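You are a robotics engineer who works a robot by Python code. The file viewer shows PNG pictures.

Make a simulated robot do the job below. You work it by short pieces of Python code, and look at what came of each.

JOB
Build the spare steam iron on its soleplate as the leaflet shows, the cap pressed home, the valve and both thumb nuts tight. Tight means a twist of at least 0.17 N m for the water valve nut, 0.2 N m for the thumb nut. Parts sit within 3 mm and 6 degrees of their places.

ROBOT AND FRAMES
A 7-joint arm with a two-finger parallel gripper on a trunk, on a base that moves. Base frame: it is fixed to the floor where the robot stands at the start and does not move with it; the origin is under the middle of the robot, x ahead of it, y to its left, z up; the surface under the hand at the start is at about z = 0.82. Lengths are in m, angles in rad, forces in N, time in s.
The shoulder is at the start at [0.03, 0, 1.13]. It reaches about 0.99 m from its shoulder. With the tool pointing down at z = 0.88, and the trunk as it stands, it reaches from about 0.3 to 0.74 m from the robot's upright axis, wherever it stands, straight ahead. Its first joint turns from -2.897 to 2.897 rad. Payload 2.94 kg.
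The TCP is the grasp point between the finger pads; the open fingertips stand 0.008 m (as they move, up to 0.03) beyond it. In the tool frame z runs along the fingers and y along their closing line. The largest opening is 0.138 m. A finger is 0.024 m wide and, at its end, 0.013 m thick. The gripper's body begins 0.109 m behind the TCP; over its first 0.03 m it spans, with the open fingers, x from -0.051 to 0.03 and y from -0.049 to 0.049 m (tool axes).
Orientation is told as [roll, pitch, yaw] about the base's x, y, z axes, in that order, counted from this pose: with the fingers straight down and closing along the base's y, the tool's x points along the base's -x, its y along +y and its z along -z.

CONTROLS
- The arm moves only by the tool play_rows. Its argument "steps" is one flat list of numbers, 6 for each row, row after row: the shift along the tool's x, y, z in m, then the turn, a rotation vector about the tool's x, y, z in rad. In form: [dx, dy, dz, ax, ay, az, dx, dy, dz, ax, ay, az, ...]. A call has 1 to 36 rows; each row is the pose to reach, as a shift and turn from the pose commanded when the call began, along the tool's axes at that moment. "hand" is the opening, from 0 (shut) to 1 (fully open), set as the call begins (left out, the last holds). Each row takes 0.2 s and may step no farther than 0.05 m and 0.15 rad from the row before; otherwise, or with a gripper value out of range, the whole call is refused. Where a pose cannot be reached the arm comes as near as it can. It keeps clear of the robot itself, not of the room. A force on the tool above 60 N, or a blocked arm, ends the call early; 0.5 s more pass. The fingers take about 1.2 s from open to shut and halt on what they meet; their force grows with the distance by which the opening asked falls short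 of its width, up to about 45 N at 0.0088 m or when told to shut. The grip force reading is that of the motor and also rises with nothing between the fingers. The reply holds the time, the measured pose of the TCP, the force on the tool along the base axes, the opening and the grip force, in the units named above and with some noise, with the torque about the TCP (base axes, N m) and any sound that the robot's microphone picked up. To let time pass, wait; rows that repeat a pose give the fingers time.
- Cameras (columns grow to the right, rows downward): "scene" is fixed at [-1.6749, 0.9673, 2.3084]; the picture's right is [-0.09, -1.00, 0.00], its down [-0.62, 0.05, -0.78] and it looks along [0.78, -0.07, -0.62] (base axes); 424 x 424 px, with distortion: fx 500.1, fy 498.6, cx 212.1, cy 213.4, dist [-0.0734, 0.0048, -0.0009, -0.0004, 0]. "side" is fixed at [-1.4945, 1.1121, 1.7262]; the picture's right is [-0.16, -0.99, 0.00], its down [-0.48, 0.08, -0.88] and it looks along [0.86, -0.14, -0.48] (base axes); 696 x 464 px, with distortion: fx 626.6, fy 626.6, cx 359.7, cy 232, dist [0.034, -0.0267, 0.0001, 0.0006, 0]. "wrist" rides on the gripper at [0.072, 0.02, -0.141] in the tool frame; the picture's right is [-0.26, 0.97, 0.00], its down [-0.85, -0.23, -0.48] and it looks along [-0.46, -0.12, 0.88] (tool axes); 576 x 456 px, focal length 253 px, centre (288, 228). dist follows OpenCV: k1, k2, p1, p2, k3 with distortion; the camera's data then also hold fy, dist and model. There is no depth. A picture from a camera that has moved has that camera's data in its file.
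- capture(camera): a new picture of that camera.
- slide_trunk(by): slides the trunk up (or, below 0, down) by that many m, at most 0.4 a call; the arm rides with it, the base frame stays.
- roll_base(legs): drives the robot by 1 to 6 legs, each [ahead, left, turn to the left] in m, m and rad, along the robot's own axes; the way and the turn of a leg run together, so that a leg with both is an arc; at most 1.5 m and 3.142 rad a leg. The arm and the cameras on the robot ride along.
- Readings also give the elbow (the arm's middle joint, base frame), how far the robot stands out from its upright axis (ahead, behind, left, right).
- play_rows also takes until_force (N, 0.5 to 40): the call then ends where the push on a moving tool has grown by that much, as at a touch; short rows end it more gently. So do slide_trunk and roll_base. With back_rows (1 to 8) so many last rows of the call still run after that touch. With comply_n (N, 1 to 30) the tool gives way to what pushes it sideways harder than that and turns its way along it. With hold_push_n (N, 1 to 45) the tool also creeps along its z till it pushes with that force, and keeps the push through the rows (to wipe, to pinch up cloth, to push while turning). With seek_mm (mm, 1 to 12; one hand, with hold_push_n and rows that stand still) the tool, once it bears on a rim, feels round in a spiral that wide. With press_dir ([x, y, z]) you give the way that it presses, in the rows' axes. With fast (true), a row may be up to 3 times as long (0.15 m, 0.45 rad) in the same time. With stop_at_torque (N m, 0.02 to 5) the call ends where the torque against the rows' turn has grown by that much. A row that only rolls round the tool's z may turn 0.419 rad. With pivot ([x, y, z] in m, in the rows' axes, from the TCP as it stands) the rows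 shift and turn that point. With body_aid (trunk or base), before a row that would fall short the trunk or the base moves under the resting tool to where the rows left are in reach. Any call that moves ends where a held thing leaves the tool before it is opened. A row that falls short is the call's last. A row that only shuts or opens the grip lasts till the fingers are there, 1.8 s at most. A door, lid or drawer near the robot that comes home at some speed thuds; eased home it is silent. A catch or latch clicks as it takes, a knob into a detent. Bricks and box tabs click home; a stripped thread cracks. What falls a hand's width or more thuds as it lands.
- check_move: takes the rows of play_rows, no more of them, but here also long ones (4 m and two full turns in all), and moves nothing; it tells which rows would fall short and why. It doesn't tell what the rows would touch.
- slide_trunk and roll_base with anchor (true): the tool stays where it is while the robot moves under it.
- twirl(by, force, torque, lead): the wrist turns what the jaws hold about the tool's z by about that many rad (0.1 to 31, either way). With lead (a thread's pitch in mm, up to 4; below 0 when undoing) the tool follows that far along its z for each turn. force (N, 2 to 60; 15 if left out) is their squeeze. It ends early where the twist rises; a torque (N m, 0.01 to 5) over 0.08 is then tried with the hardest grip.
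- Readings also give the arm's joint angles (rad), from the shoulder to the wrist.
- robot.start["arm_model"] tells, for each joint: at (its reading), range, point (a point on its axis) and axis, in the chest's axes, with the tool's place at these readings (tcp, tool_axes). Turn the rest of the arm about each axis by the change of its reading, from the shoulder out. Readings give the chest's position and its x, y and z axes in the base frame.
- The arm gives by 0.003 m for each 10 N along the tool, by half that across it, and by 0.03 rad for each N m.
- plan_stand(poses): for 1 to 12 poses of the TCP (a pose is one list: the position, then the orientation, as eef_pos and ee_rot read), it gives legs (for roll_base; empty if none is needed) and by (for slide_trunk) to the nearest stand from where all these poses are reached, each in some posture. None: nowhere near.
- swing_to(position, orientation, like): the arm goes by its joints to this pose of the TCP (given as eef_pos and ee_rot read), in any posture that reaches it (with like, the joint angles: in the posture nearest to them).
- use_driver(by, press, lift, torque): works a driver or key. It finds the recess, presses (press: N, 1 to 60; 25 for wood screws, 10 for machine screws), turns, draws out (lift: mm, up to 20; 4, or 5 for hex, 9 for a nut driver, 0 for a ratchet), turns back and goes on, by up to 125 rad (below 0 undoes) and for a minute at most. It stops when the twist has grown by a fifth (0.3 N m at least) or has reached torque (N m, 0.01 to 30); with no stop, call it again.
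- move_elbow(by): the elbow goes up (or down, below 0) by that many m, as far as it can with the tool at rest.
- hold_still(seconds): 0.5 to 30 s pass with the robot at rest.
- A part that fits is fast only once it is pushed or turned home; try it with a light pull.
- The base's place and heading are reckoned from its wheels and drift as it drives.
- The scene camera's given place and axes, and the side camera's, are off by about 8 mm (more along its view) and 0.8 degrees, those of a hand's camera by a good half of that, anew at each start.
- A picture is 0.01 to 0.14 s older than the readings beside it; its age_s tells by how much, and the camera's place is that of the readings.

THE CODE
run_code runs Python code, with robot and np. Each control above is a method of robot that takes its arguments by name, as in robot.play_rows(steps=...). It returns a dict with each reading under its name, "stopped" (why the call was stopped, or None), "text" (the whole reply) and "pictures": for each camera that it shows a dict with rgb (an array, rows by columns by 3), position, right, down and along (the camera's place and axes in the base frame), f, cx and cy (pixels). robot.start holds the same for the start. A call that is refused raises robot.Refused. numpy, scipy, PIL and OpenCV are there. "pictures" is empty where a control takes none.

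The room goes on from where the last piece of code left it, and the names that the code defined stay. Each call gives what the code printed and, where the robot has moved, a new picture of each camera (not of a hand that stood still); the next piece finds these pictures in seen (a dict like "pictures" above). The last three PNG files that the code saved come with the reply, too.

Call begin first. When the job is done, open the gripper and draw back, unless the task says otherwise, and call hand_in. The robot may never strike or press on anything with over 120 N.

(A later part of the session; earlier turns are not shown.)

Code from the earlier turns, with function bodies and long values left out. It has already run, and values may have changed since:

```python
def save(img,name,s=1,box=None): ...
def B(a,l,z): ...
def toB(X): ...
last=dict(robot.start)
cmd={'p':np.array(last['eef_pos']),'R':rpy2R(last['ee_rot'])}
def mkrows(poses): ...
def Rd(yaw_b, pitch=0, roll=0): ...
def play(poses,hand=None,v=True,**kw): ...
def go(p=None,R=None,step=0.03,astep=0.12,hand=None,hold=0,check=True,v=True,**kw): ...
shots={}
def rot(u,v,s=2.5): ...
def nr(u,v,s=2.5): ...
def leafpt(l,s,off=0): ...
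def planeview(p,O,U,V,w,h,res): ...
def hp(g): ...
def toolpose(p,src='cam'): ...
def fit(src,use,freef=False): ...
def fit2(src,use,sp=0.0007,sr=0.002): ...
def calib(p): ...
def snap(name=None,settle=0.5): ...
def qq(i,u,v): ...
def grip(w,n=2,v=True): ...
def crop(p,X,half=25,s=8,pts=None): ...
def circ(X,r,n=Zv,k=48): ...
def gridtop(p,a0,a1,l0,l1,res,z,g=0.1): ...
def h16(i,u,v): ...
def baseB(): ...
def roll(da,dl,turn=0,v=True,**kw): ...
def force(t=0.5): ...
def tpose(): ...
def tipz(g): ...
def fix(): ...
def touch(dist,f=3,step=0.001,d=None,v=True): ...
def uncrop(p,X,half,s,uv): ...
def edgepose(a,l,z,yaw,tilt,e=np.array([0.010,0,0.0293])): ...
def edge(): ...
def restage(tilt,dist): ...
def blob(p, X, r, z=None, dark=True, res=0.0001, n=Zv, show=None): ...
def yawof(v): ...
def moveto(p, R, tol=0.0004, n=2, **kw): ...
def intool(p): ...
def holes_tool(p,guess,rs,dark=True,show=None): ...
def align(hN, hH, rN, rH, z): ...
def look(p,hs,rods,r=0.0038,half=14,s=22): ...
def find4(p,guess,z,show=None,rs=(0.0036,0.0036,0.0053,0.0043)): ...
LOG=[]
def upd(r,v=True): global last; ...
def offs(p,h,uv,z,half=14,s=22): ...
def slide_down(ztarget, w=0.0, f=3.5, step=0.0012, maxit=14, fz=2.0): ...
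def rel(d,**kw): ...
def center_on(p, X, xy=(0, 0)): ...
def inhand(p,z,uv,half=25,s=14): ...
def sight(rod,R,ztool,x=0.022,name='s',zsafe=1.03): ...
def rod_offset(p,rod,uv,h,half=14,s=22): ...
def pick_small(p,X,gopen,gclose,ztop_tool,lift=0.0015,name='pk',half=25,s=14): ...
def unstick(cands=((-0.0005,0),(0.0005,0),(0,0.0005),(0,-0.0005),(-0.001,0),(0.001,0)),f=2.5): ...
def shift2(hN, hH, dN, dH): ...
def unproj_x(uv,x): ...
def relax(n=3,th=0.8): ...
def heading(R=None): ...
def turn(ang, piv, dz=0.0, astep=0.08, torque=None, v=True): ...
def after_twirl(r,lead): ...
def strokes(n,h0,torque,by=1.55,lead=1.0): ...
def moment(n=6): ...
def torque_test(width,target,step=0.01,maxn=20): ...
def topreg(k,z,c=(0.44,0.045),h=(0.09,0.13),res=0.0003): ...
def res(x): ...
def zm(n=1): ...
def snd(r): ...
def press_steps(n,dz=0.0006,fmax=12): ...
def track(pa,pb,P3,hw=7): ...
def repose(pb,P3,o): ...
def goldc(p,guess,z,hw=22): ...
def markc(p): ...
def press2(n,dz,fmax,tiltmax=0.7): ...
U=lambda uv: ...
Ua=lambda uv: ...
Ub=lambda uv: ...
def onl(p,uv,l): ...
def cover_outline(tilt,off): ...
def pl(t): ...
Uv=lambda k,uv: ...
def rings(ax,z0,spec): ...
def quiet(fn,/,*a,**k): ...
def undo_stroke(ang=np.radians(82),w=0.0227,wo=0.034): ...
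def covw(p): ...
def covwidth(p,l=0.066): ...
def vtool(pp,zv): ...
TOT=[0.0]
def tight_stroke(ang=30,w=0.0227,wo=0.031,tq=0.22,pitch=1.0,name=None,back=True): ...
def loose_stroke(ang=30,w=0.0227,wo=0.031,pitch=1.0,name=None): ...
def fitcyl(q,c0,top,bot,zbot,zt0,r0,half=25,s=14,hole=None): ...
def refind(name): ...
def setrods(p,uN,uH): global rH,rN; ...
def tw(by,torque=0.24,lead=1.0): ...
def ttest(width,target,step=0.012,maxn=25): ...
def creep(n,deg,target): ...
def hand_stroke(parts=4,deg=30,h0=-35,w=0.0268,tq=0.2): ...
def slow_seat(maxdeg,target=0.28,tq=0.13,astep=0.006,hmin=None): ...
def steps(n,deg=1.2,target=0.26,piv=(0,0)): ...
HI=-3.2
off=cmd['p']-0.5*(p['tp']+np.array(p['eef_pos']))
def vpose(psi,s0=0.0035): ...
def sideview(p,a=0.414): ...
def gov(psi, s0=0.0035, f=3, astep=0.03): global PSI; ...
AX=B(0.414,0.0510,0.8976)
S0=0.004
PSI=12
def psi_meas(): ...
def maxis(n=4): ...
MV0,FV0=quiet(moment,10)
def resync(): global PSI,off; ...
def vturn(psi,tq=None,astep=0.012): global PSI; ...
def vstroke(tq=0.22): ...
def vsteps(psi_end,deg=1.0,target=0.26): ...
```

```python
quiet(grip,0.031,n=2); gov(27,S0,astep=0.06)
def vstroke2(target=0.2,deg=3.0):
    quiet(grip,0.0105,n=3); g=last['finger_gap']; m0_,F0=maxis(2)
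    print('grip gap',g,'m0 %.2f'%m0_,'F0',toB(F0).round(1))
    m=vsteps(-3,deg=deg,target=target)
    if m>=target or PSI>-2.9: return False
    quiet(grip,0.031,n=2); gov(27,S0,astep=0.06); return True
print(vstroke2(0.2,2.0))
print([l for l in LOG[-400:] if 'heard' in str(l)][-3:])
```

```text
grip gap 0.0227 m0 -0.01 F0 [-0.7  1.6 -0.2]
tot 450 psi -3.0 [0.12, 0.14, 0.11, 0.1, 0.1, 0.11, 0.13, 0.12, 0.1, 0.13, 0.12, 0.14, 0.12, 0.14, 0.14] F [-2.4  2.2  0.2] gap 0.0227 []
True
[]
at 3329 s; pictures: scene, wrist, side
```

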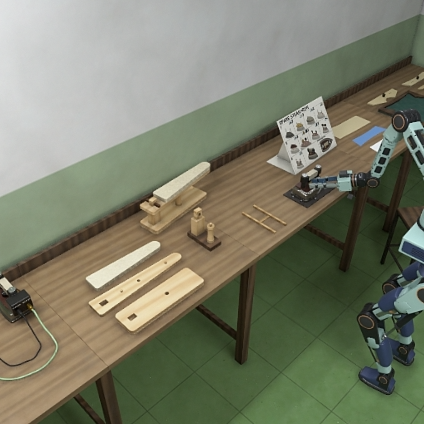

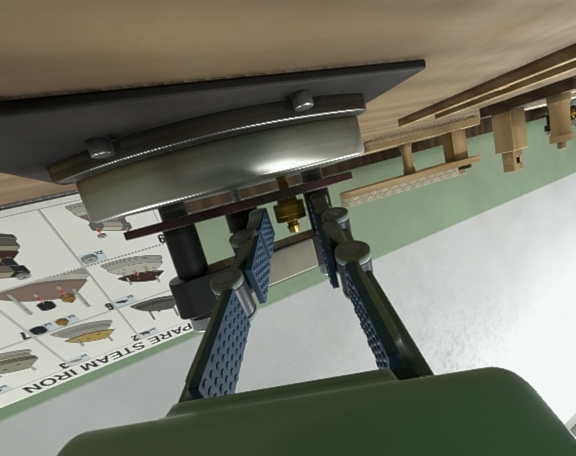

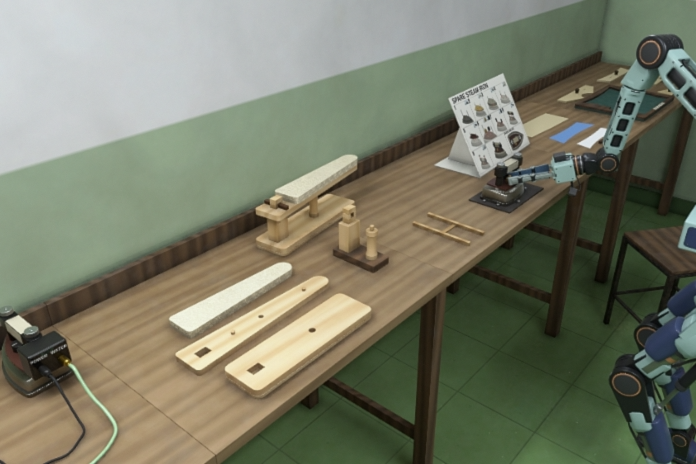

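```python
for i in range(2):
    if not vstroke2(0.22,2.0): break
```

```text
grip gap 0.0227 m0 -0.06 F0 [-1.7  1.9 -0. ]
tot 480 psi -3.0 [0.08, 0.1, 0.16, 0.13, 0.12, 0.14, 0.15, 0.14, 0.09, 0.12, 0.12, 0.16, 0.12, 0.11, 0.12] F [-0.1  3.1  1.9] gap 0.0227 []
grip gap 0.0228 m0 -0.02 F0 [-0.8  2.5  0. ]
tot 510 psi -3.0 [0.1, 0.13, 0.14, 0.16, 0.12, 0.16, 0.17, 0.11, 0.12, 0.13, 0.17, 0.0, -0.02, 0.04, 0.03] F [0.7 5.  2.1] gap 0.0228 []
at 3416 s; pictures: scene, wrist, side
```

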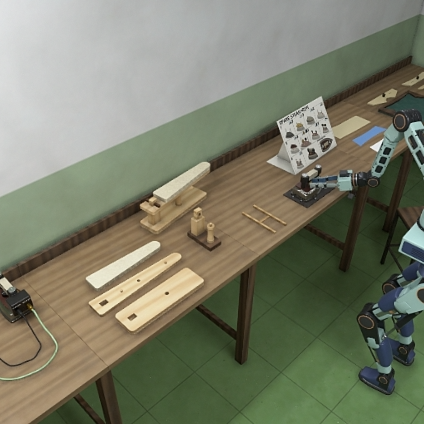

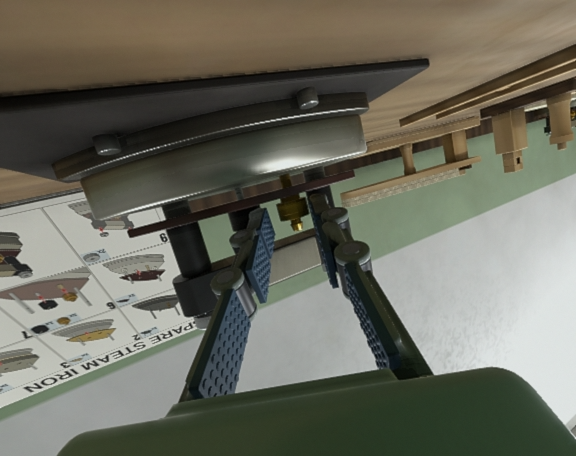

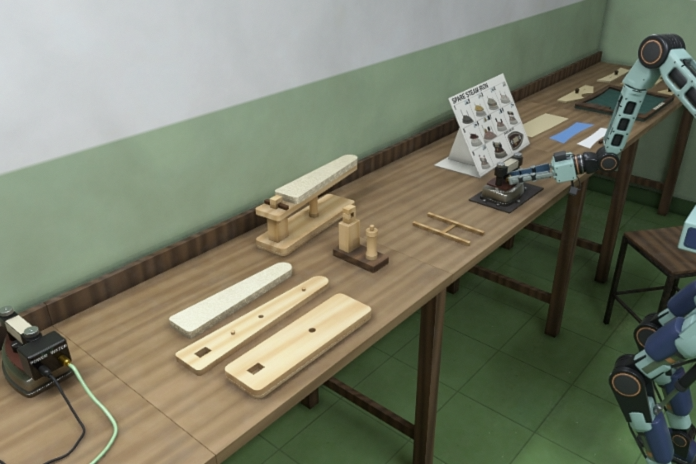

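```python
print(len(LOG)); 
for l in LOG[-3:]: print(str(l)[:900]); print('--')
hs=[(i,[x for x in str(l).split('\n') if 'heard' in x]) for i,l in enumerate(LOG) if 'heard' in str(l)]
print(hs[-5:])
from PIL import Image
im=Image.fromarray(seen['wrist']['rgb']).crop((100,110,400,330)).resize((1200,880),Image.LANCZOS); im.save('z.png')
```

```text
3292
time: 3412.3
eef_pos: [0.2651, 0.2894, 0.9048]
ee_rot: [0.018, -1.262, 0.582]
wrist_force: [-2.0, 3.5, 2.1]
mean force: [-2.88, 4.5, 1.9]
moment: [0.06, -0.04, 0.14]
finger_gap: 0.0228
grip_force: 45.4
joint angles: [0.223, 0.908, 0.246, 2.248, 0.089, -1.271, -0.195]
elbow: [0.0608, 0.068, 1.3312]
trunk travel left (down, up): [-0.357, 0.097]
robot x, y, heading: [-0.2289, -0.0941, 0.695]
stands out: [0.659, 0.283, 0.286, 0.283]
chest position: [-0.2249, -0.0983, 1.1352]
chest axes: [[0.7642, 0.645, 0.0002], [-0.645, 0.7642, -0.0005], [-0.0005, 0.0003, 1.0]]
stops so far: 2
--
time: 3413.6
eef_pos: [0.2653, 0.2892, 0.9047]
ee_rot: [0.018, -1.262, 0.582]
wrist_force: [0.2, 0.0, 1.1]
mean force: [-0.19, 0.23, 0.46]
moment: [0.02, 0.01, -0.01]
finger_gap: 0.0306
grip_force: 0.1
joint angles: [0.222, 0.908, 0.244, 2.248, 0.089, -1.271, -0.195]
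elbow: [0.0619, 0.0706, 1.3301]
joints allow a turn about the tool's z of: [4.712, -4.887]
trunk travel left (down, up): [-0.356, 0.098]
robot x, y, heading: [-0.2289, -0.0941, 0.695]
stands out: [0.66, 0.283, 0.286, 0.283]
chest position: [-0.2245, -0.0985, 1.1352]
chest axes: [[0.7642, 0.6449, 0.0], [-0.6449, 0.7642, 0.0], [0.0, 0.0, 1.0]]
stops so far: 2
--
time: 3415.8
eef_pos: [0.2769, 0.2785, 0.9046]
ee_rot: [-0.005, -1.255, 1.124]
wrist_force: [-0.2, -0.7, -0.7]
moment: [-0.02, -0.02, 0.0]
finger_gap: 0.0306
grip_force: 0.0
joint angles: [0.452, 0.906, 0.089, 2.1, -0.84, -1.11, 0.056]
elbow: [0.0905, -0.0024, 1.3306]
joints allow a turn about the tool's z of: [5.76, -4.538]
trunk travel left (down, up): [-0.356, 0.098]
robot x, y, heading: [-0.2289, -0.0941, 0.695]
stands out: [0.667, 0.283, 0.286, 0.283]
chest position: [-0.225, -0.0984, 1.1361]
chest axes: [[0.7642, 0.645, -0.0001], [-0.645, 0.7642, 0.0], [0.0001, 0.0001, 1.0]]
stops so far: 2
--
[(878, ['heard: snap']), (1030, ['heard: pop']), (1092, ['heard: snap'])]
at 3416 s; pictures: z.png
```

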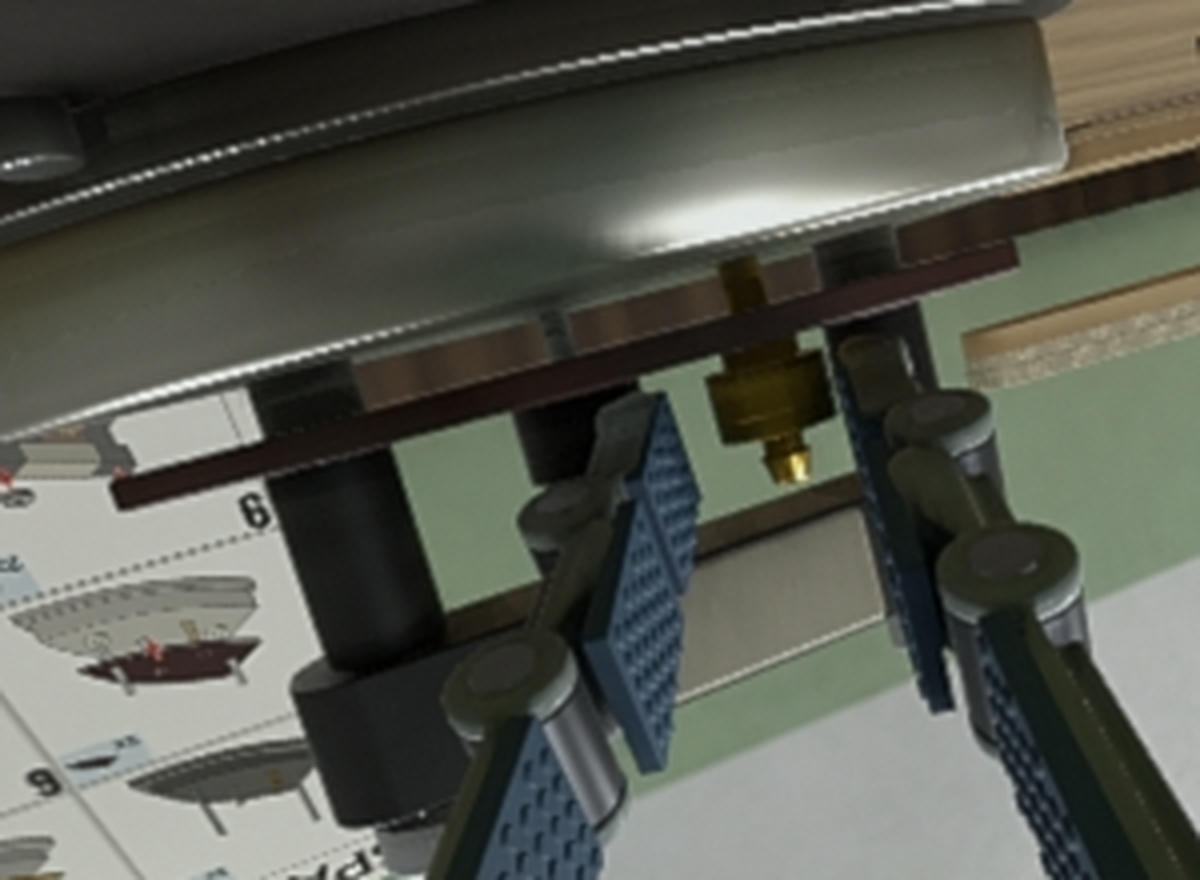

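```python
import re
def parse(t):
    d={}
    for ln in t.split('\n'):
        if ':' in ln:
            k,v=ln.split(':',1)
            try: d[k]=eval(v.strip())
            except: d[k]=v.strip()
    return d
for l in LOG[-48:]:
    d=parse(l)
    print(d['time'],toB(np.array(d['eef_pos'])).round(4),d['ee_rot'],'F',toB(np.array(d.get('mean force',d['wrist_force']))).round(1),'M',d['moment'],d['finger_gap'],d['robot x, y, heading'],d['chest position'])
```

```text
3386.1 [0.3908 0.0419 0.9037] [-0.024, -1.254, 1.072] F [-2.6  3.1  0.1] M [-0.21, -0.29, 0.25] 0.0228 [-0.2289, -0.0941, 0.695] [-0.2254, -0.0969, 1.136]
3386.6 [0.3908 0.0419 0.9037] [-0.024, -1.254, 1.072] F [-2.7  3.  -0.1] M [-0.17, -0.25, 0.2] 0.0228 [-0.2289, -0.0941, 0.695] [-0.2254, -0.0969, 1.136]
3387.5 [0.3912 0.0426 0.9046] [-0.014, -1.257, 1.036] F [-0.3  0.7 -0.2] M [-0.06, -0.22, 0.38] 0.0228 [-0.2289, -0.0942, 0.695] [-0.2251, -0.0969, 1.136]
3388.0 [0.3911 0.0427 0.9046] [-0.017, -1.256, 1.034] F [ 0.1  1.4 -0.4] M [-0.1, -0.23, 0.22] 0.0228 [-0.2289, -0.0941, 0.695] [-0.2252, -0.0969, 1.136]
3388.5 [0.3911 0.0427 0.9046] [-0.02, -1.255, 1.036] F [-0.3  1.1 -0.1] M [-0.14, -0.31, 0.16] 0.0228 [-0.2289, -0.0941, 0.695] [-0.2252, -0.0969, 1.136]
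3389.3 [0.3904 0.0427 0.9039] [-0.012, -1.259, 1.003] F [-1.7  3.   0.5] M [-0.03, -0.22, 0.39] 0.0228 [-0.2289, -0.0941, 0.695] [-0.2252, -0.0968, 1.136]
3389.8 [0.3903 0.0428 0.9039] [-0.014, -1.258, 1.002] F [ 0.1  3.1 -0.1] M [-0.07, -0.27, 0.27] 0.0228 [-0.2289, -0.0941, 0.695] [-0.2253, -0.0968, 1.136]
3390.3 [0.3904 0.0429 0.9039] [-0.016, -1.258, 1.002] F [-0.2  2.7 -0.3] M [-0.11, -0.25, 0.23] 0.0228 [-0.2289, -0.0941, 0.695] [-0.2253, -0.0968, 1.136]
3391.1 [0.3898 0.0433 0.904 ] [-0.016, -1.258, 0.971] F [0.2 3.9 0.1] M [0.03, -0.09, 0.38] 0.0228 [-0.2289, -0.0941, 0.695] [-0.2253, -0.0967, 1.136]
3391.6 [0.3898 0.0434 0.904 ] [-0.016, -1.257, 0.967] F [0.3 3.4 0.3] M [0.0, -0.07, 0.3] 0.0228 [-0.2289, -0.0941, 0.695] [-0.2253, -0.0968, 1.136]
3392.1 [0.3898 0.0434 0.904 ] [-0.016, -1.257, 0.967] F [0.4 3.5 0.4] M [0.04, -0.08, 0.25] 0.0228 [-0.2289, -0.0941, 0.695] [-0.2253, -0.0968, 1.136]
3392.6 [0.3898 0.0434 0.904 ] [-0.016, -1.257, 0.967] F [0.4 3.6 0.5] M [0.02, -0.09, 0.22] 0.0228 [-0.2289, -0.0941, 0.695] [-0.2253, -0.0968, 1.136]
3393.1 [0.3898 0.0434 0.904 ] [-0.017, -1.257, 0.966] F [0.7 3.8 0.3] M [-0.01, -0.12, 0.25] 0.0228 [-0.2289, -0.0941, 0.695] [-0.2253, -0.0968, 1.136]
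3393.6 [0.3898 0.0434 0.904 ] [-0.017, -1.257, 0.966] F [0.4 3.7 0.4] M [0.0, -0.1, 0.25] 0.0228 [-0.2289, -0.0941, 0.695] [-0.2253, -0.0968, 1.136]
3394.1 [0.3898 0.0434 0.904 ] [-0.017, -1.257, 0.966] F [0.6 3.7 0.1] M [-0.01, -0.1, 0.21] 0.0228 [-0.2289, -0.0941, 0.695] [-0.2253, -0.0968, 1.136]
3394.6 [0.3898 0.0434 0.904 ] [-0.017, -1.255, 0.966] F [ 0.5  3.6 -0.2] M [0.01, -0.08, 0.19] 0.0228 [-0.2289, -0.0941, 0.695] [-0.2253, -0.0968, 1.136]
3395.4 [0.39   0.0449 0.905 ] [-0.003, -1.253, 0.925] F [-0.5  4.6  0.6] M [-0.02, -0.05, 0.35] 0.0228 [-0.2289, -0.0941, 0.695] [-0.225, -0.0984, 1.1352]
3395.9 [0.3899 0.045  0.905 ] [-0.003, -1.253, 0.921] F [-1.2  4.4  0.5] M [-0.06, -0.11, 0.29] 0.0228 [-0.2289, -0.0941, 0.695] [-0.2248, -0.0983, 1.1352]
3396.4 [0.3899 0.045  0.905 ] [-0.003, -1.253, 0.921] F [-1.2  4.   0.3] M [-0.04, -0.09, 0.27] 0.0228 [-0.2289, -0.0941, 0.695] [-0.2248, -0.0983, 1.1352]
3397.2 [0.3902 0.0456 0.9047] [0.002, -1.26, 0.883] F [-0.6  4.1  1. ] M [0.03, -0.04, 0.36] 0.0228 [-0.2289, -0.0941, 0.695] [-0.2248, -0.0983, 1.1352]
3397.7 [0.3902 0.0457 0.9047] [-0.001, -1.261, 0.882] F [-1.4  4.  -0.1] M [-0.02, -0.03, 0.31] 0.0228 [-0.2289, -0.0941, 0.695] [-0.2248, -0.0983, 1.1352]
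3398.2 [0.3902 0.0457 0.9047] [-0.001, -1.261, 0.882] F [-1.1  4.   0.3] M [-0.01, -0.04, 0.26] 0.0228 [-0.2289, -0.0941, 0.695] [-0.2248, -0.0983, 1.1352]
3399.0 [0.3887 0.0449 0.9043] [0.002, -1.262, 0.845] F [-0.5  3.7 -0.2] M [0.02, -0.01, 0.25] 0.0228 [-0.2289, -0.0941, 0.695] [-0.2248, -0.0982, 1.1352]
3399.5 [0.3887 0.0449 0.9043] [0.001, -1.261, 0.843] F [0.2 3.4 0.2] M [-0.04, 0.0, 0.2] 0.0228 [-0.2289, -0.0941, 0.695] [-0.2247, -0.0983, 1.1352]
3400.0 [0.3887 0.0449 0.9043] [0.001, -1.261, 0.843] F [0.1 3.2 0.1] M [-0.05, 0.01, 0.22] 0.0228 [-0.2289, -0.0941, 0.695] [-0.2247, -0.0983, 1.1352]
3400.9 [0.3884 0.0472 0.9056] [0.01, -1.26, 0.8] F [-3.6  3.5  1. ] M [0.04, 0.04, 0.29] 0.0228 [-0.2289, -0.0942, 0.695] [-0.225, -0.0985, 1.1352]
3401.4 [0.3884 0.0472 0.9056] [0.01, -1.26, 0.8] F [-3.1  3.4  0.4] M [0.06, -0.01, 0.24] 0.0228 [-0.2289, -0.0941, 0.695] [-0.2249, -0.0985, 1.1352]
3401.9 [0.3884 0.0472 0.9057] [0.01, -1.26, 0.8] F [-2.9  3.7  0.3] M [-0.02, -0.01, 0.23] 0.0228 [-0.2289, -0.0941, 0.695] [-0.2249, -0.0985, 1.1352]
3402.6 [0.3877 0.0466 0.9055] [0.015, -1.257, 0.77] F [-0.6  3.6  0.3] M [0.06, 0.05, 0.34] 0.0228 [-0.2289, -0.0941, 0.695] [-0.2249, -0.0983, 1.1352]
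3403.1 [0.3877 0.0466 0.9055] [0.014, -1.257, 0.769] F [-1.6  4.3  0.2] M [0.03, 0.01, 0.27] 0.0228 [-0.2289, -0.0941, 0.695] [-0.2248, -0.0983, 1.1352]
3403.6 [0.3877 0.0466 0.9055] [0.014, -1.258, 0.766] F [-1.6  4.1  0.3] M [0.01, 0.0, 0.24] 0.0228 [-0.2289, -0.0941, 0.695] [-0.2248, -0.0983, 1.1352]
3404.4 [0.388  0.0486 0.9051] [0.024, -1.257, 0.724] F [-0.9  4.9  0.8] M [0.04, -0.02, 0.36] 0.0228 [-0.2289, -0.0941, 0.695] [-0.2248, -0.0983, 1.1352]
3404.9 [0.388  0.0487 0.9051] [0.026, -1.257, 0.725] F [-0.6  4.8  0.4] M [0.0, -0.02, 0.31] 0.0228 [-0.2289, -0.0941, 0.695] [-0.2248, -0.0983, 1.1352]
3405.4 [0.388  0.0487 0.9051] [0.025, -1.256, 0.721] F [-1.2  4.4  0.8] M [0.0, -0.03, 0.28] 0.0228 [-0.2289, -0.0941, 0.695] [-0.2248, -0.0983, 1.1352]
3406.1 [0.3883 0.0487 0.9045] [0.006, -1.253, 0.695] F [-2.9  3.1  0. ] M [0.06, 0.05, 0.07] 0.0228 [-0.2289, -0.0942, 0.695] [-0.225, -0.0985, 1.1352]
3406.6 [0.3883 0.0487 0.9045] [0.006, -1.253, 0.695] F [-3.6  2.9  0.7] M [0.05, 0.06, 0.07] 0.0228 [-0.2289, -0.0941, 0.695] [-0.2249, -0.0986, 1.1352]
3407.1 [0.3883 0.0487 0.9045] [0.007, -1.253, 0.696] F [-3.6  2.6  0.8] M [0.05, 0.07, 0.1] 0.0228 [-0.2289, -0.0941, 0.695] [-0.2249, -0.0986, 1.1352]
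3407.9 [0.389  0.0511 0.9045] [0.011, -1.256, 0.657] F [-0.2  3.3 -0.2] M [0.11, 0.12, 0.15] 0.0228 [-0.2289, -0.0941, 0.695] [-0.2247, -0.0982, 1.1352]
3408.4 [0.389  0.0511 0.9045] [0.011, -1.257, 0.657] F [-0.2  3.7  0.2] M [0.07, 0.07, 0.07] 0.0228 [-0.2289, -0.0941, 0.695] [-0.2247, -0.0984, 1.1352]
3408.9 [0.389  0.0511 0.9045] [0.01, -1.258, 0.654] F [-0.1  3.5  0. ] M [0.11, 0.11, 0.1] 0.0228 [-0.2289, -0.0941, 0.695] [-0.2247, -0.0984, 1.1352]
3409.6 [0.3894 0.05   0.9042] [0.019, -1.255, 0.615] F [1.5 2.5 2.6] M [0.15, 0.08, 0.16] 0.0228 [-0.2289, -0.0941, 0.695] [-0.2248, -0.0983, 1.1352]
3410.1 [0.3894 0.05   0.9042] [0.019, -1.255, 0.617] F [0.4 3.4 2.2] M [0.12, 0.05, 0.14] 0.0228 [-0.2289, -0.0941, 0.695] [-0.2248, -0.0984, 1.1352]
3410.6 [0.3894 0.05   0.9042] [0.019, -1.255, 0.615] F [0.7 3.1 2.4] M [0.11, 0.03, 0.13] 0.0228 [-0.2289, -0.0941, 0.695] [-0.2248, -0.0984, 1.1352]
3411.3 [0.3891 0.0513 0.9048] [0.02, -1.263, 0.582] F [1.5 5.1 1.4] M [0.09, -0.02, 0.21] 0.0228 [-0.2289, -0.0941, 0.695] [-0.2248, -0.0982, 1.1352]
3411.8 [0.3891 0.0513 0.9048] [0.018, -1.262, 0.582] F [0.7 4.6 2.2] M [0.09, -0.02, 0.2] 0.0228 [-0.2289, -0.0941, 0.695] [-0.2249, -0.0983, 1.1352]
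3412.3 [0.3891 0.0513 0.9048] [0.018, -1.262, 0.582] F [0.7 5.3 1.9] M [0.06, -0.04, 0.14] 0.0228 [-0.2289, -0.0941, 0.695] [-0.2249, -0.0983, 1.1352]
3413.6 [0.3891 0.051  0.9047] [0.018, -1.262, 0.582] F [0.  0.3 0.5] M [0.02, 0.01, -0.01] 0.0306 [-0.2289, -0.0941, 0.695] [-0.2245, -0.0985, 1.1352]
3415.8 [0.3911 0.0354 0.9046] [-0.005, -1.255, 1.124] F [-0.6 -0.4 -0.7] M [-0.02, -0.02, 0.0] 0.0306 [-0.2289, -0.0941, 0.695] [-0.225, -0.0984, 1.1361]
at 3416 s; pictures: none, as the robot has not moved
```

```python
print(list(shots.keys())[-14:])
p=snap('v510')
save(sideview(p),'a.png')
```

```text
['m3', 'm4', 'm5', 'm6', 'w0', 'w1', 'w2', 'w3', 'w4', 'w5', 'w6', 'w7', 'w8', 'w9']
   ! 3416.3 stops so far: 2
at 3416 s; pictures: scene, wrist, side, a.png
```

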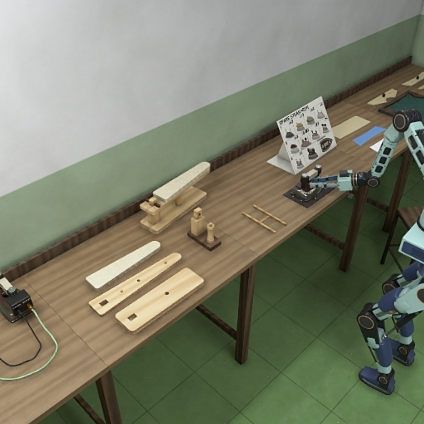

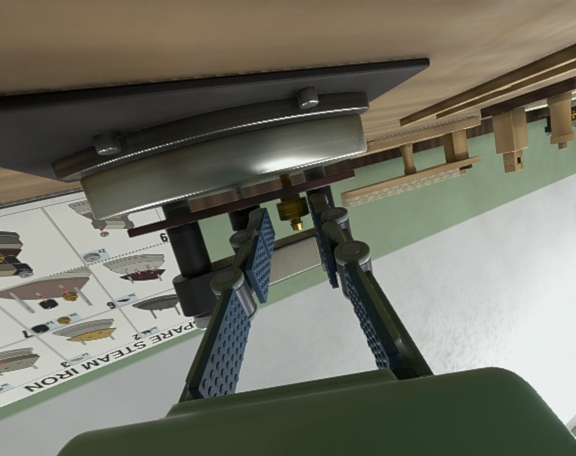

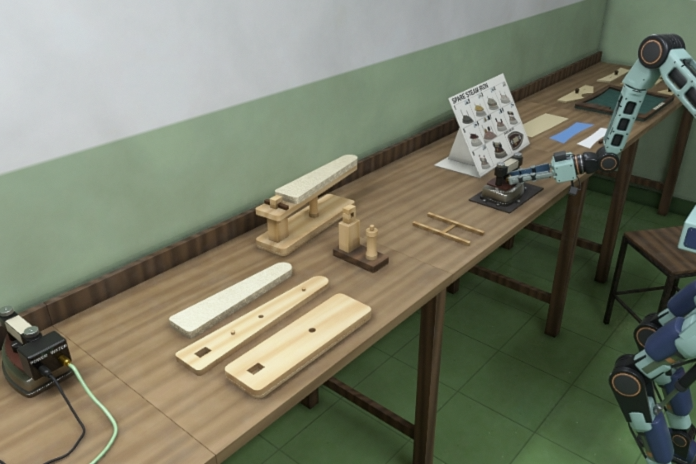

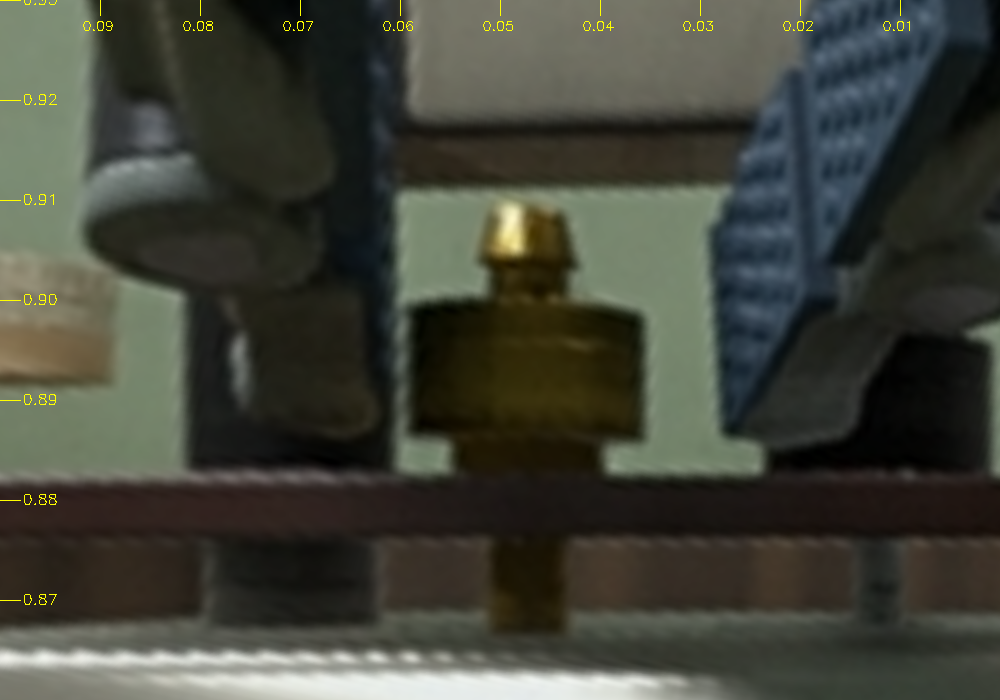

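```python
ims=[]
for k in ['w7','w8','w9','v510']:
    im=sideview(shots[k]); ims.append(im[150:700,200:1000])
save(np.vstack([np.hstack(ims[:2]),np.hstack(ims[2:])]),'a.png')
for k in ['w5','w6','w7','w8','w9','v510']: print(k,toB(np.array(shots[k]['position'])).round(4),shots[k].keys())
```

```text
w5 [ 0.2331 -0.0002  0.872 ] dict_keys(['position', 'right', 'down', 'along', 'f', 'cx', 'cy', 'age_s', 'rgb', 'eef_pos', 'ee_rot', 'q', 'gap', 'cmd', 'tp', 'tR', 'cal'])
w6 [0.2306 0.0905 0.8731] dict_keys(['position', 'right', 'down', 'along', 'f', 'cx', 'cy', 'age_s', 'rgb', 'eef_pos', 'ee_rot', 'q', 'gap', 'cmd', 'tp', 'tR', 'cal'])
w7 [ 0.2362 -0.0123  0.8704] dict_keys(['position', 'right', 'down', 'along', 'f', 'cx', 'cy', 'age_s', 'rgb', 'eef_pos', 'ee_rot', 'q', 'gap', 'cmd', 'tp', 'tR', 'cal'])
w8 [ 0.2359 -0.0082  0.8721] dict_keys(['position', 'right', 'down', 'along', 'f', 'cx', 'cy', 'age_s', 'rgb', 'eef_pos', 'ee_rot', 'q', 'gap', 'cmd', 'tp', 'tR', 'cal'])
w9 [0.2284 0.0255 0.8722] dict_keys(['position', 'right', 'down', 'along', 'f', 'cx', 'cy', 'age_s', 'rgb', 'eef_pos', 'ee_rot', 'q', 'gap', 'cmd', 'tp', 'tR', 'cal'])
v510 [ 0.237  -0.0149  0.8745] dict_keys(['position', 'right', 'down', 'along', 'f', 'cx', 'cy', 'age_s', 'rgb', 'eef_pos', 'ee_rot', 'q', 'gap', 'cmd', 'tp', 'tR', 'cal'])
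at 3416 s; pictures: a.png
```

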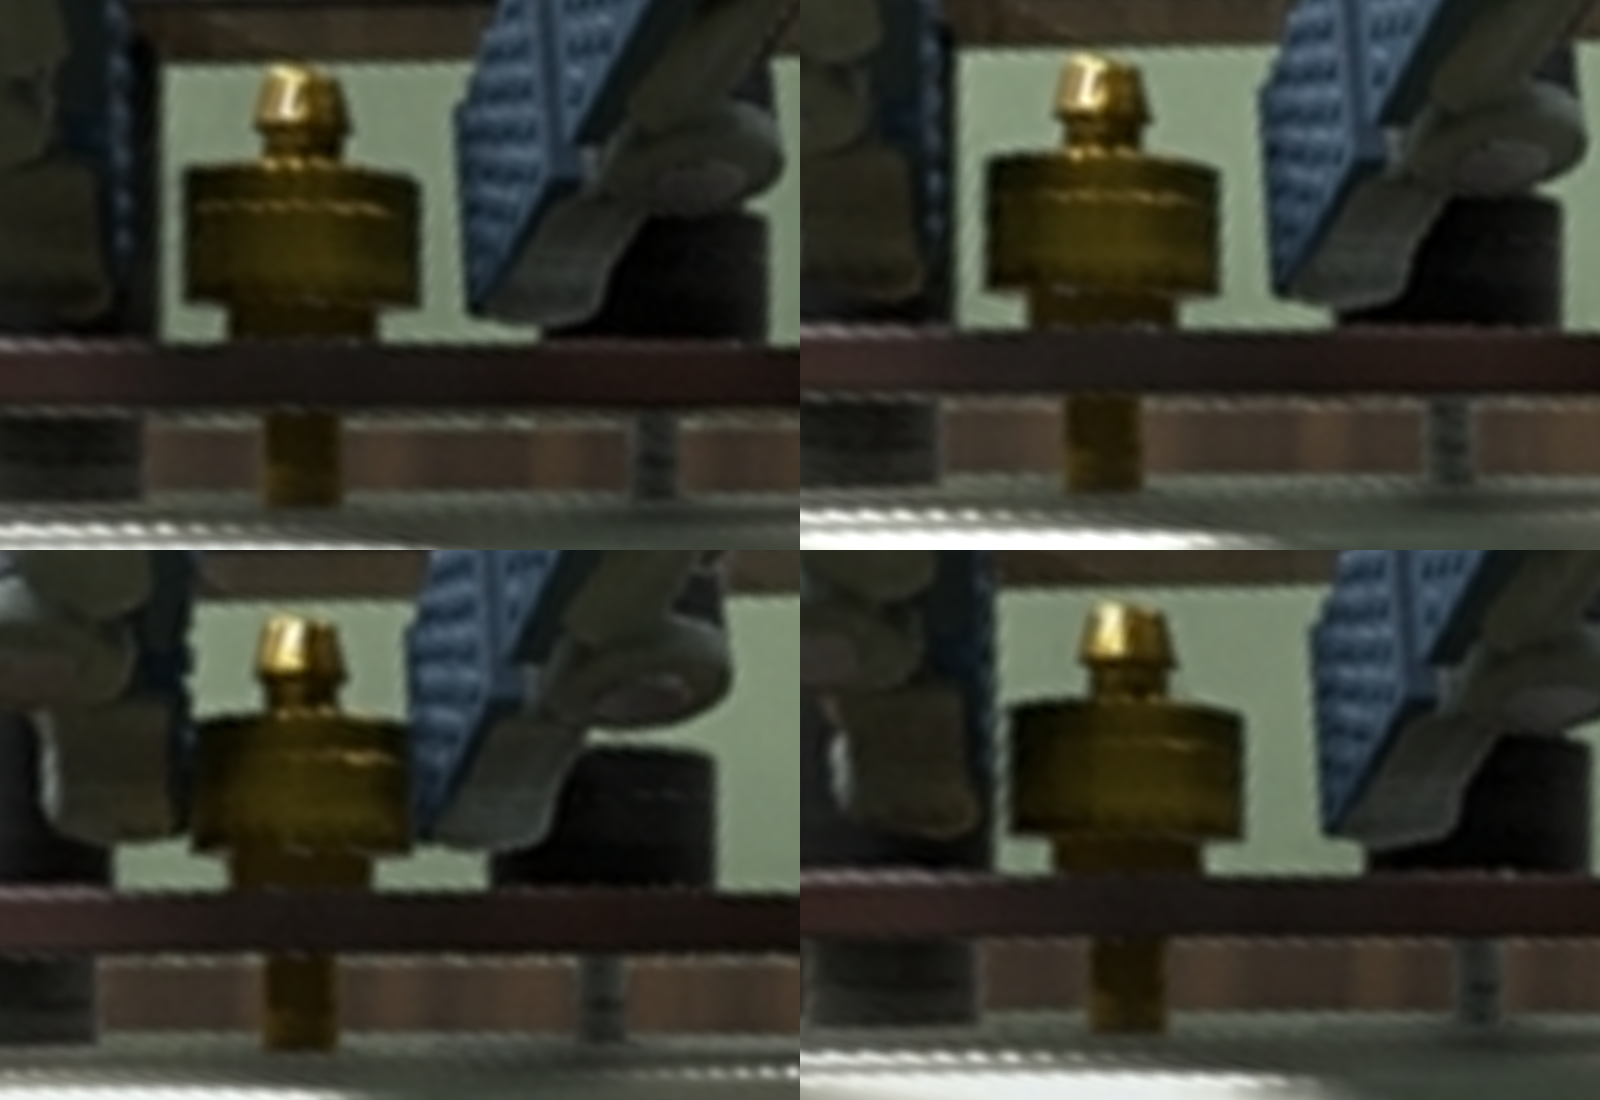

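```python
off=off+B(0,0.0005,0)-B(0,0,0)
print(toB(off))
gov(27,S0)
print(vstroke2(0.22,2.0))
```

```text
[-0.0003 -0.0002 -0.0022]
grip gap 0.0228 m0 -0.06 F0 [-1.1  2.6  0. ]
tot 540 psi -3.0 [0.12, 0.11, 0.16, 0.15, 0.16, 0.14, 0.14, 0.13, 0.16, 0.16, 0.14, 0.14, 0.15, 0.16, 0.11] F [-8.8  3.9  2.9] gap 0.0219 []
True
at 3463 s; pictures: scene, wrist, side
```

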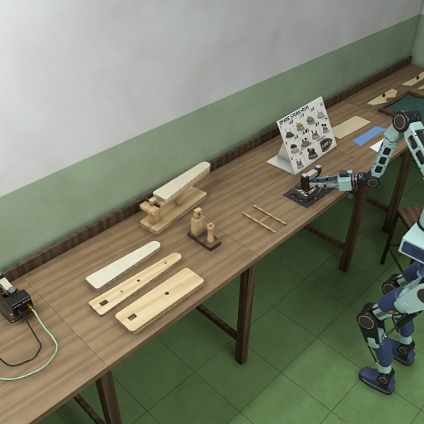

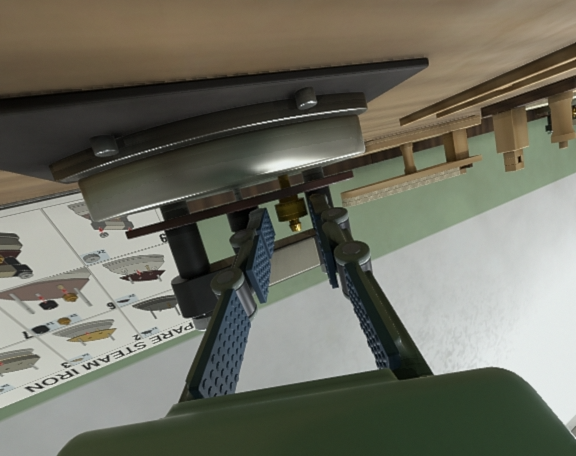

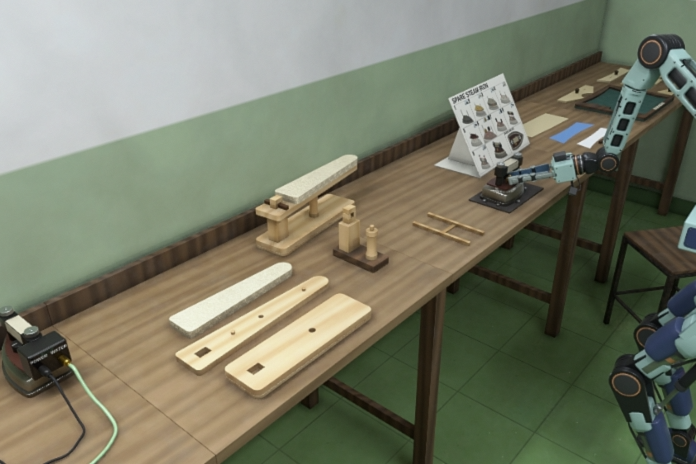

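```python
def showlog(n,step=1):
    for l in LOG[-n::step]:
        d=parse(l); P=np.array(d['eef_pos']); F=np.array(d.get('mean force',d['wrist_force'])); M=np.array(d['moment'])
        e=d['ee_rot']; print(d['time'],toB(P).round(4),'hz %.1f'%np.degrees(e[2]+0.95*e[0]),'F',toB(F).round(1),'M',M,'m %.2f'%((M-MV0)[2]+np.cross(P-(AX+off),F-FV0)[2]),d['finger_gap'])
showlog(58)
```

```text
3428.0 [0.3899 0.0419 0.9053] hz 56.7 F [-3.5  3.3  2.4] M [ 0.07 -0.02  0.42] m 0.29 0.0228
3428.5 [0.3899 0.0419 0.9053] hz 56.3 F [-3.8  3.4  2.6] M [-0.01 -0.03  0.3 ] m 0.17 0.0228
3429.0 [0.3898 0.042  0.9053] hz 56.4 F [-3.9  3.3  2. ] M [ 0.   -0.02  0.25] m 0.12 0.0228
3429.8 [0.3883 0.0435 0.9066] hz 55.0 F [-4.6  1.8  3.6] M [-0.05 -0.06  0.46] m 0.36 0.0228
3430.3 [0.3883 0.0436 0.9066] hz 54.7 F [-4.3  2.   2.8] M [0.02 0.01 0.33] m 0.23 0.0228
3430.8 [0.3882 0.0437 0.9066] hz 54.5 F [-4.9  2.4  2.4] M [-0.01  0.02  0.29] m 0.18 0.0228
3431.3 [0.3882 0.0437 0.9066] hz 54.4 F [-3.8  2.4  2.7] M [ 0.02 -0.02  0.22] m 0.12 0.0228
3431.8 [0.3882 0.0437 0.9066] hz 54.4 F [-4.4  2.4  2.5] M [0.   0.   0.27] m 0.16 0.0228
3432.3 [0.3882 0.0437 0.9066] hz 54.4 F [-4.1  2.5  2.7] M [ 0.02 -0.01  0.25] m 0.14 0.0228
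3432.8 [0.3882 0.0437 0.9066] hz 54.4 F [-4.3  2.1  2.5] M [-0.01  0.01  0.27] m 0.17 0.0228
3433.3 [0.3882 0.0437 0.9066] hz 54.4 F [-4.5  2.4  2.6] M [ 0.05 -0.02  0.27] m 0.16 0.0228
3434.3 [0.389  0.0448 0.9051] hz 52.6 F [-5.7  1.9  0.3] M [ 0.02 -0.04  0.45] m 0.35 0.0228
3434.8 [0.389  0.045  0.9051] hz 52.6 F [-4.6  3.   0.4] M [ 0.03 -0.05  0.3 ] m 0.18 0.0228
3435.3 [0.389  0.045  0.9051] hz 52.6 F [-4.7  2.5 -0.1] M [ 0.   -0.03  0.26] m 0.15 0.0228
3435.8 [0.3891 0.045  0.9051] hz 52.4 F [-4.7  2.7  0.7] M [ 0.01 -0.03  0.27] m 0.16 0.0228
3436.3 [0.3891 0.045  0.9051] hz 52.4 F [-5.   2.9  0.1] M [-0.01 -0.06  0.23] m 0.11 0.0228
3436.8 [0.3891 0.045  0.9051] hz 52.4 F [-4.7  2.5  0.4] M [0.04 0.   0.23] m 0.12 0.0228
3437.3 [0.3891 0.045  0.9051] hz 52.4 F [-4.6  2.6  0.2] M [ 0.03 -0.05  0.27] m 0.16 0.0228
3437.8 [0.3891 0.045  0.9051] hz 52.4 F [-4.6  2.3  0.1] M [-0.04 -0.01  0.2 ] m 0.10 0.0228
3438.7 [0.3882 0.0448 0.906 ] hz 50.6 F [-2.4  2.8  1. ] M [ 0.02 -0.08  0.3 ] m 0.20 0.0228
3439.2 [0.3881 0.0448 0.906 ] hz 50.5 F [-2.5  2.9  0.4] M [ 0.01 -0.04  0.26] m 0.15 0.0228
3439.7 [0.3881 0.0448 0.906 ] hz 50.4 F [-2.7  3.   0.7] M [ 0.   -0.06  0.22] m 0.11 0.0228
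3440.5 [0.3876 0.0447 0.9068] hz 48.7 F [-4.1  3.6  3.1] M [ 0.   -0.01  0.24] m 0.10 0.0228
3441.0 [0.3876 0.0447 0.9068] hz 48.7 F [-3.4  3.5  1.9] M [-0.04 -0.05  0.24] m 0.11 0.0228
3441.5 [0.3876 0.0447 0.9068] hz 48.6 F [-3.5  3.5  2. ] M [-0.04 -0.02  0.25] m 0.12 0.0228
3442.4 [0.3879 0.0463 0.906 ] hz 46.6 F [-5.8  3.   1.3] M [ 0.02 -0.02  0.3 ] m 0.18 0.0223
3442.9 [0.3879 0.0463 0.906 ] hz 46.5 F [-5.6  3.3  0.9] M [ 0.01 -0.02  0.27] m 0.14 0.0223
3443.4 [0.3879 0.0463 0.9061] hz 46.5 F [-5.4  3.   0.9] M [0.01 0.04 0.27] m 0.15 0.0223
3444.2 [0.3867 0.0476 0.9069] hz 44.8 F [-6.9  2.3  3.1] M [0.02 0.   0.34] m 0.24 0.0223
3444.7 [0.3867 0.0476 0.9069] hz 44.7 F [-5.5  3.   2.9] M [ 0.04 -0.05  0.24] m 0.13 0.0223
3445.2 [0.3867 0.0476 0.9069] hz 44.7 F [-6.   3.1  2.4] M [ 0.01 -0.05  0.28] m 0.16 0.0223
3446.0 [0.3856 0.049  0.9061] hz 42.7 F [-6.   3.3  3.5] M [ 0.02 -0.01  0.37] m 0.25 0.0223
3446.5 [0.3857 0.0491 0.9061] hz 42.7 F [-5.8  3.4  2.9] M [-0.01 -0.01  0.27] m 0.15 0.0223
3447.0 [0.3857 0.0491 0.9061] hz 42.6 F [-5.6  3.4  2.9] M [ 0.02 -0.05  0.28] m 0.16 0.0223
3447.5 [0.3857 0.0491 0.9061] hz 42.6 F [-5.6  3.5  2.7] M [0.   0.   0.25] m 0.12 0.0223
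3448.0 [0.3857 0.0491 0.9061] hz 42.6 F [-6.   3.6  3.1] M [ 0.01 -0.02  0.25] m 0.12 0.0223
3448.5 [0.3857 0.0491 0.9061] hz 42.6 F [-5.7  3.5  3.1] M [0.01 0.03 0.22] m 0.09 0.0223
3449.0 [0.3857 0.0491 0.9061] hz 42.6 F [-5.5  3.5  3.3] M [ 0.03 -0.03  0.27] m 0.15 0.0223
3449.5 [0.3857 0.0491 0.9061] hz 42.6 F [-5.6  3.3  2.8] M [-0.02 -0.02  0.26] m 0.14 0.0223
3450.4 [0.3872 0.0487 0.9045] hz 40.5 F [-5.6  2.2  1.6] M [0.04 0.02 0.26] m 0.17 0.0223
3450.9 [0.3872 0.0487 0.9045] hz 40.5 F [-4.8  2.4  2.8] M [0.02 0.01 0.27] m 0.18 0.0223
3451.4 [0.3872 0.0487 0.9045] hz 40.5 F [-4.7  2.3  2.2] M [0.04 0.   0.22] m 0.13 0.0223
3451.9 [0.3872 0.0487 0.9045] hz 40.5 F [-4.5  1.9  2.3] M [-0.02 -0.02  0.22] m 0.14 0.0223
3452.4 [0.3872 0.0487 0.9045] hz 40.5 F [-4.7  1.9  2.3] M [ 0.   -0.03  0.22] m 0.14 0.0223
3452.9 [0.3872 0.0487 0.9045] hz 40.5 F [-4.5  2.4  2.8] M [ 0.04 -0.03  0.21] m 0.12 0.0223
3453.4 [0.3872 0.0487 0.9045] hz 40.5 F [-4.6  2.2  2.8] M [-0.01 -0.02  0.19] m 0.11 0.0223
3453.9 [0.3872 0.0487 0.9045] hz 40.4 F [-4.8  2.2  2.2] M [ 0.02 -0.01  0.22] m 0.13 0.0223
3454.9 [0.3858 0.0511 0.9041] hz 38.3 F [-6.2  3.5  2.4] M [-0.01  0.    0.28] m 0.17 0.0219
3455.4 [0.3858 0.0511 0.9041] hz 38.4 F [-6.1  3.4  1.9] M [0.   0.04 0.23] m 0.12 0.0219
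3455.9 [0.3858 0.0511 0.9041] hz 38.3 F [-5.7  3.2  2.9] M [-0.04 -0.03  0.25] m 0.14 0.0219
3456.7 [0.3847 0.051  0.9067] hz 36.7 F [-6.4  3.7  2.8] M [ 0.   -0.01  0.3 ] m 0.18 0.0219
3457.2 [0.3847 0.051  0.9067] hz 36.7 F [-7.6  3.7  2.7] M [-0.01  0.03  0.27] m 0.15 0.0219
3457.7 [0.3847 0.051  0.9067] hz 36.7 F [-7.3  4.3  3. ] M [-0.01  0.03  0.26] m 0.12 0.0219
3458.4 [0.3856 0.0518 0.9061] hz 34.6 F [-9.4  3.3  2.9] M [0.07 0.05 0.29] m 0.19 0.0219
3458.9 [0.3856 0.0518 0.9061] hz 34.6 F [-8.9  3.8  2.4] M [ 0.   -0.01  0.19] m 0.08 0.0219
3459.4 [0.3856 0.0518 0.9061] hz 34.6 F [-8.8  3.9  3.3] M [-0.04 -0.03  0.21] m 0.09 0.0219
3461.0 [0.3857 0.0517 0.9062] hz 34.7 F [-0.3  0.4 -0.3] M [ 0.   -0.01  0.02] m -0.01 0.0304
3463.2 [0.3906 0.0369 0.9044] hz 64.0 F [ 0.4 -0.6  0.4] M [ 0.03  0.   -0.03] m -0.03 0.0304
at 3463 s; pictures: none, as the robot has not moved
```

```python
def Fq(n=2):
    M,F=quiet(moment,n); return toB(F-FV0).round(1),(M-MV0).round(2)
quiet(grip,0.0295,n=2); print(last['finger_gap'])
for s0 in (0.0055,0.007):
    quiet(go,*vpose(27,s0),v=False); print(27,s0,*Fq())
for psi in (22,17,12,7,2,-3):
    gov(psi,0.007); f,m=Fq(); print(psi,f,m,toB(np.array(last['eef_pos'])-cmd['p']).round(4))
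    if np.linalg.norm(f)>4: break
```

```text
0.0291
27 0.0055 [-0.1 -0.4  0.2] [ 0.   -0.01  0.  ]
27 0.007 [-0.1  0.1  0.2] [ 0.01 -0.01  0.01]
22 [0.2 0.2 0.3] [-0.01  0.01 -0.  ] [-0.0006 -0.0046  0.0017]
17 [0.  0.1 0.1] [-0.04  0.03 -0.03] [-0.0014 -0.0038  0.0017]
12 [0.1 0.  0.2] [-0.01  0.   -0.  ] [-0.0024 -0.0029  0.0002]
7 [ 0.1 -0.2  0.3] [-0.01 -0.01 -0.02] [-0.0007 -0.0037  0.001 ]
2 [-0.1  0.   0.2] [-0.02  0.02 -0.03] [-0.0011 -0.0038  0.001 ]
-3 [ 0.2 -0.2  0.3] [-0.02  0.   -0.01] [-0.0006 -0.0052 -0.0001]
at 3479 s; pictures: scene, wrist, side
```

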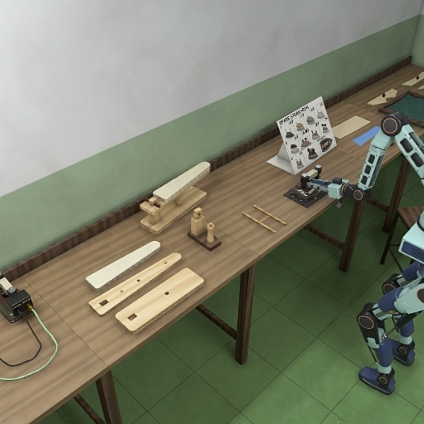

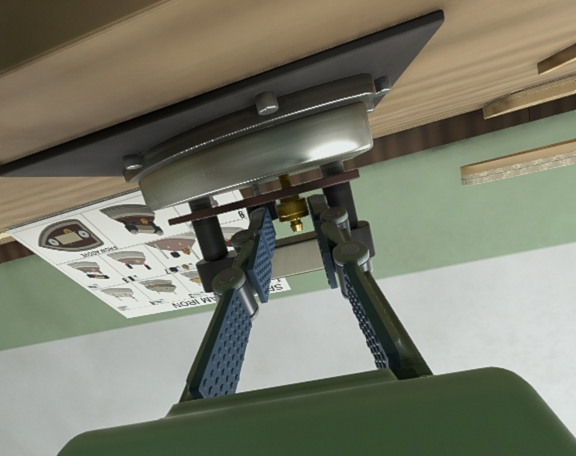

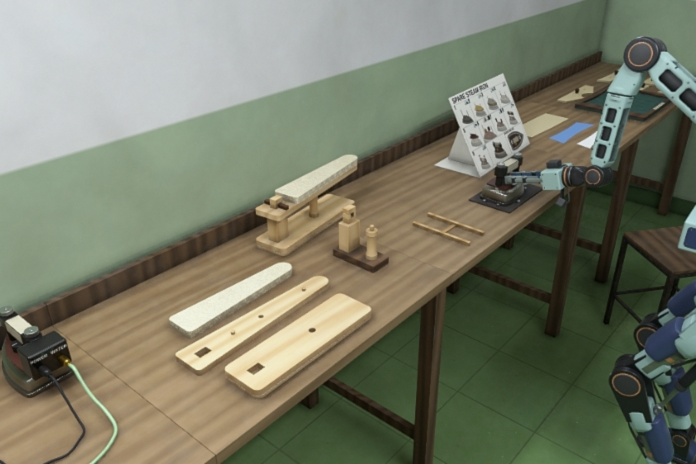

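```python
S0=0.007; off=off+B(0,0.001,0)-B(0,0,0)
def vstroke2(target=0.2,deg=3.0):
    quiet(grip,0.0105,n=3); g=last['finger_gap']; m0_,F0=maxis(2)
    print('grip gap',g,'m0 %.2f'%m0_,'F0',toB(F0).round(1))
    m=vsteps(-3,deg=deg,target=target)
    if m>=target or PSI>-2.9: return False
    quiet(grip,0.0295,n=2); gov(27,S0,astep=0.06); return True
gov(27,S0,astep=0.06); print(Fq())
print(vstroke2(0.23,2.0))
```

```text
(array([-0. ,  0.2,  0.2]), array([ 0.02, -0.  , -0.  ]))
grip gap 0.0228 m0 -0.01 F0 [-0.8  2.3 -0.4]
tot 570 psi -3.0 [0.14, 0.13, 0.16, 0.14, 0.14, 0.13, 0.13, 0.16, 0.15, 0.11, 0.1, 0.14, 0.14, 0.13, 0.16] F [0.2 3.8 0.1] gap 0.0228 []
True
at 3533 s; pictures: scene, wrist, side
```

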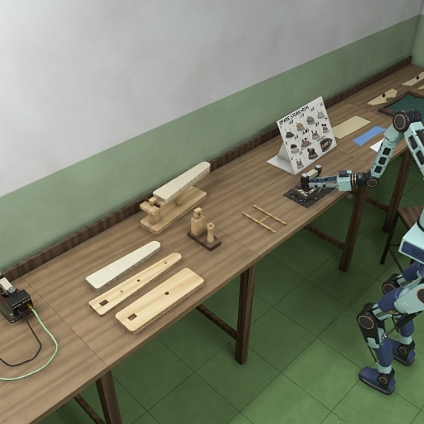

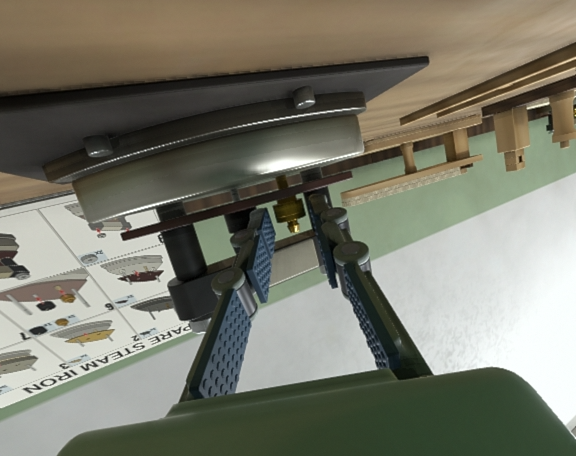

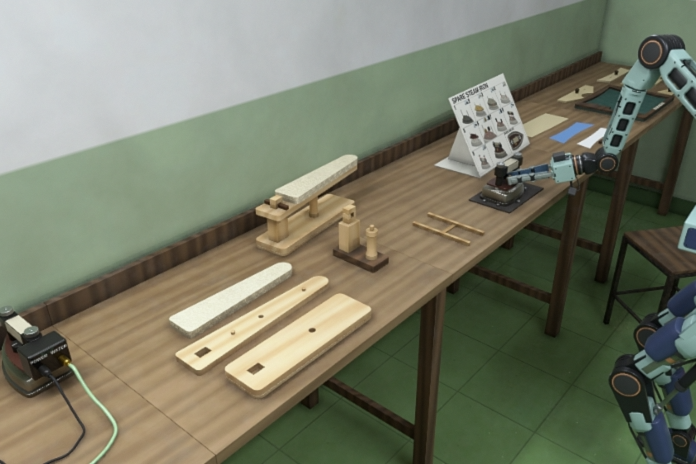

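```python
for i in range(2):
    if not vstroke2(0.23,2.0): break
```

```text
grip gap 0.0227 m0 -0.05 F0 [-0.6  1.6 -0.1]
tot 600 psi -3.0 [0.11, 0.06, 0.15, 0.13, 0.14, 0.17, 0.09, 0.12, 0.16, 0.17, 0.11, 0.14, 0.15, 0.15, 0.28] F [-1.   4.4  0.1] gap 0.0227 []
at 3580 s; pictures: scene, wrist, side
```

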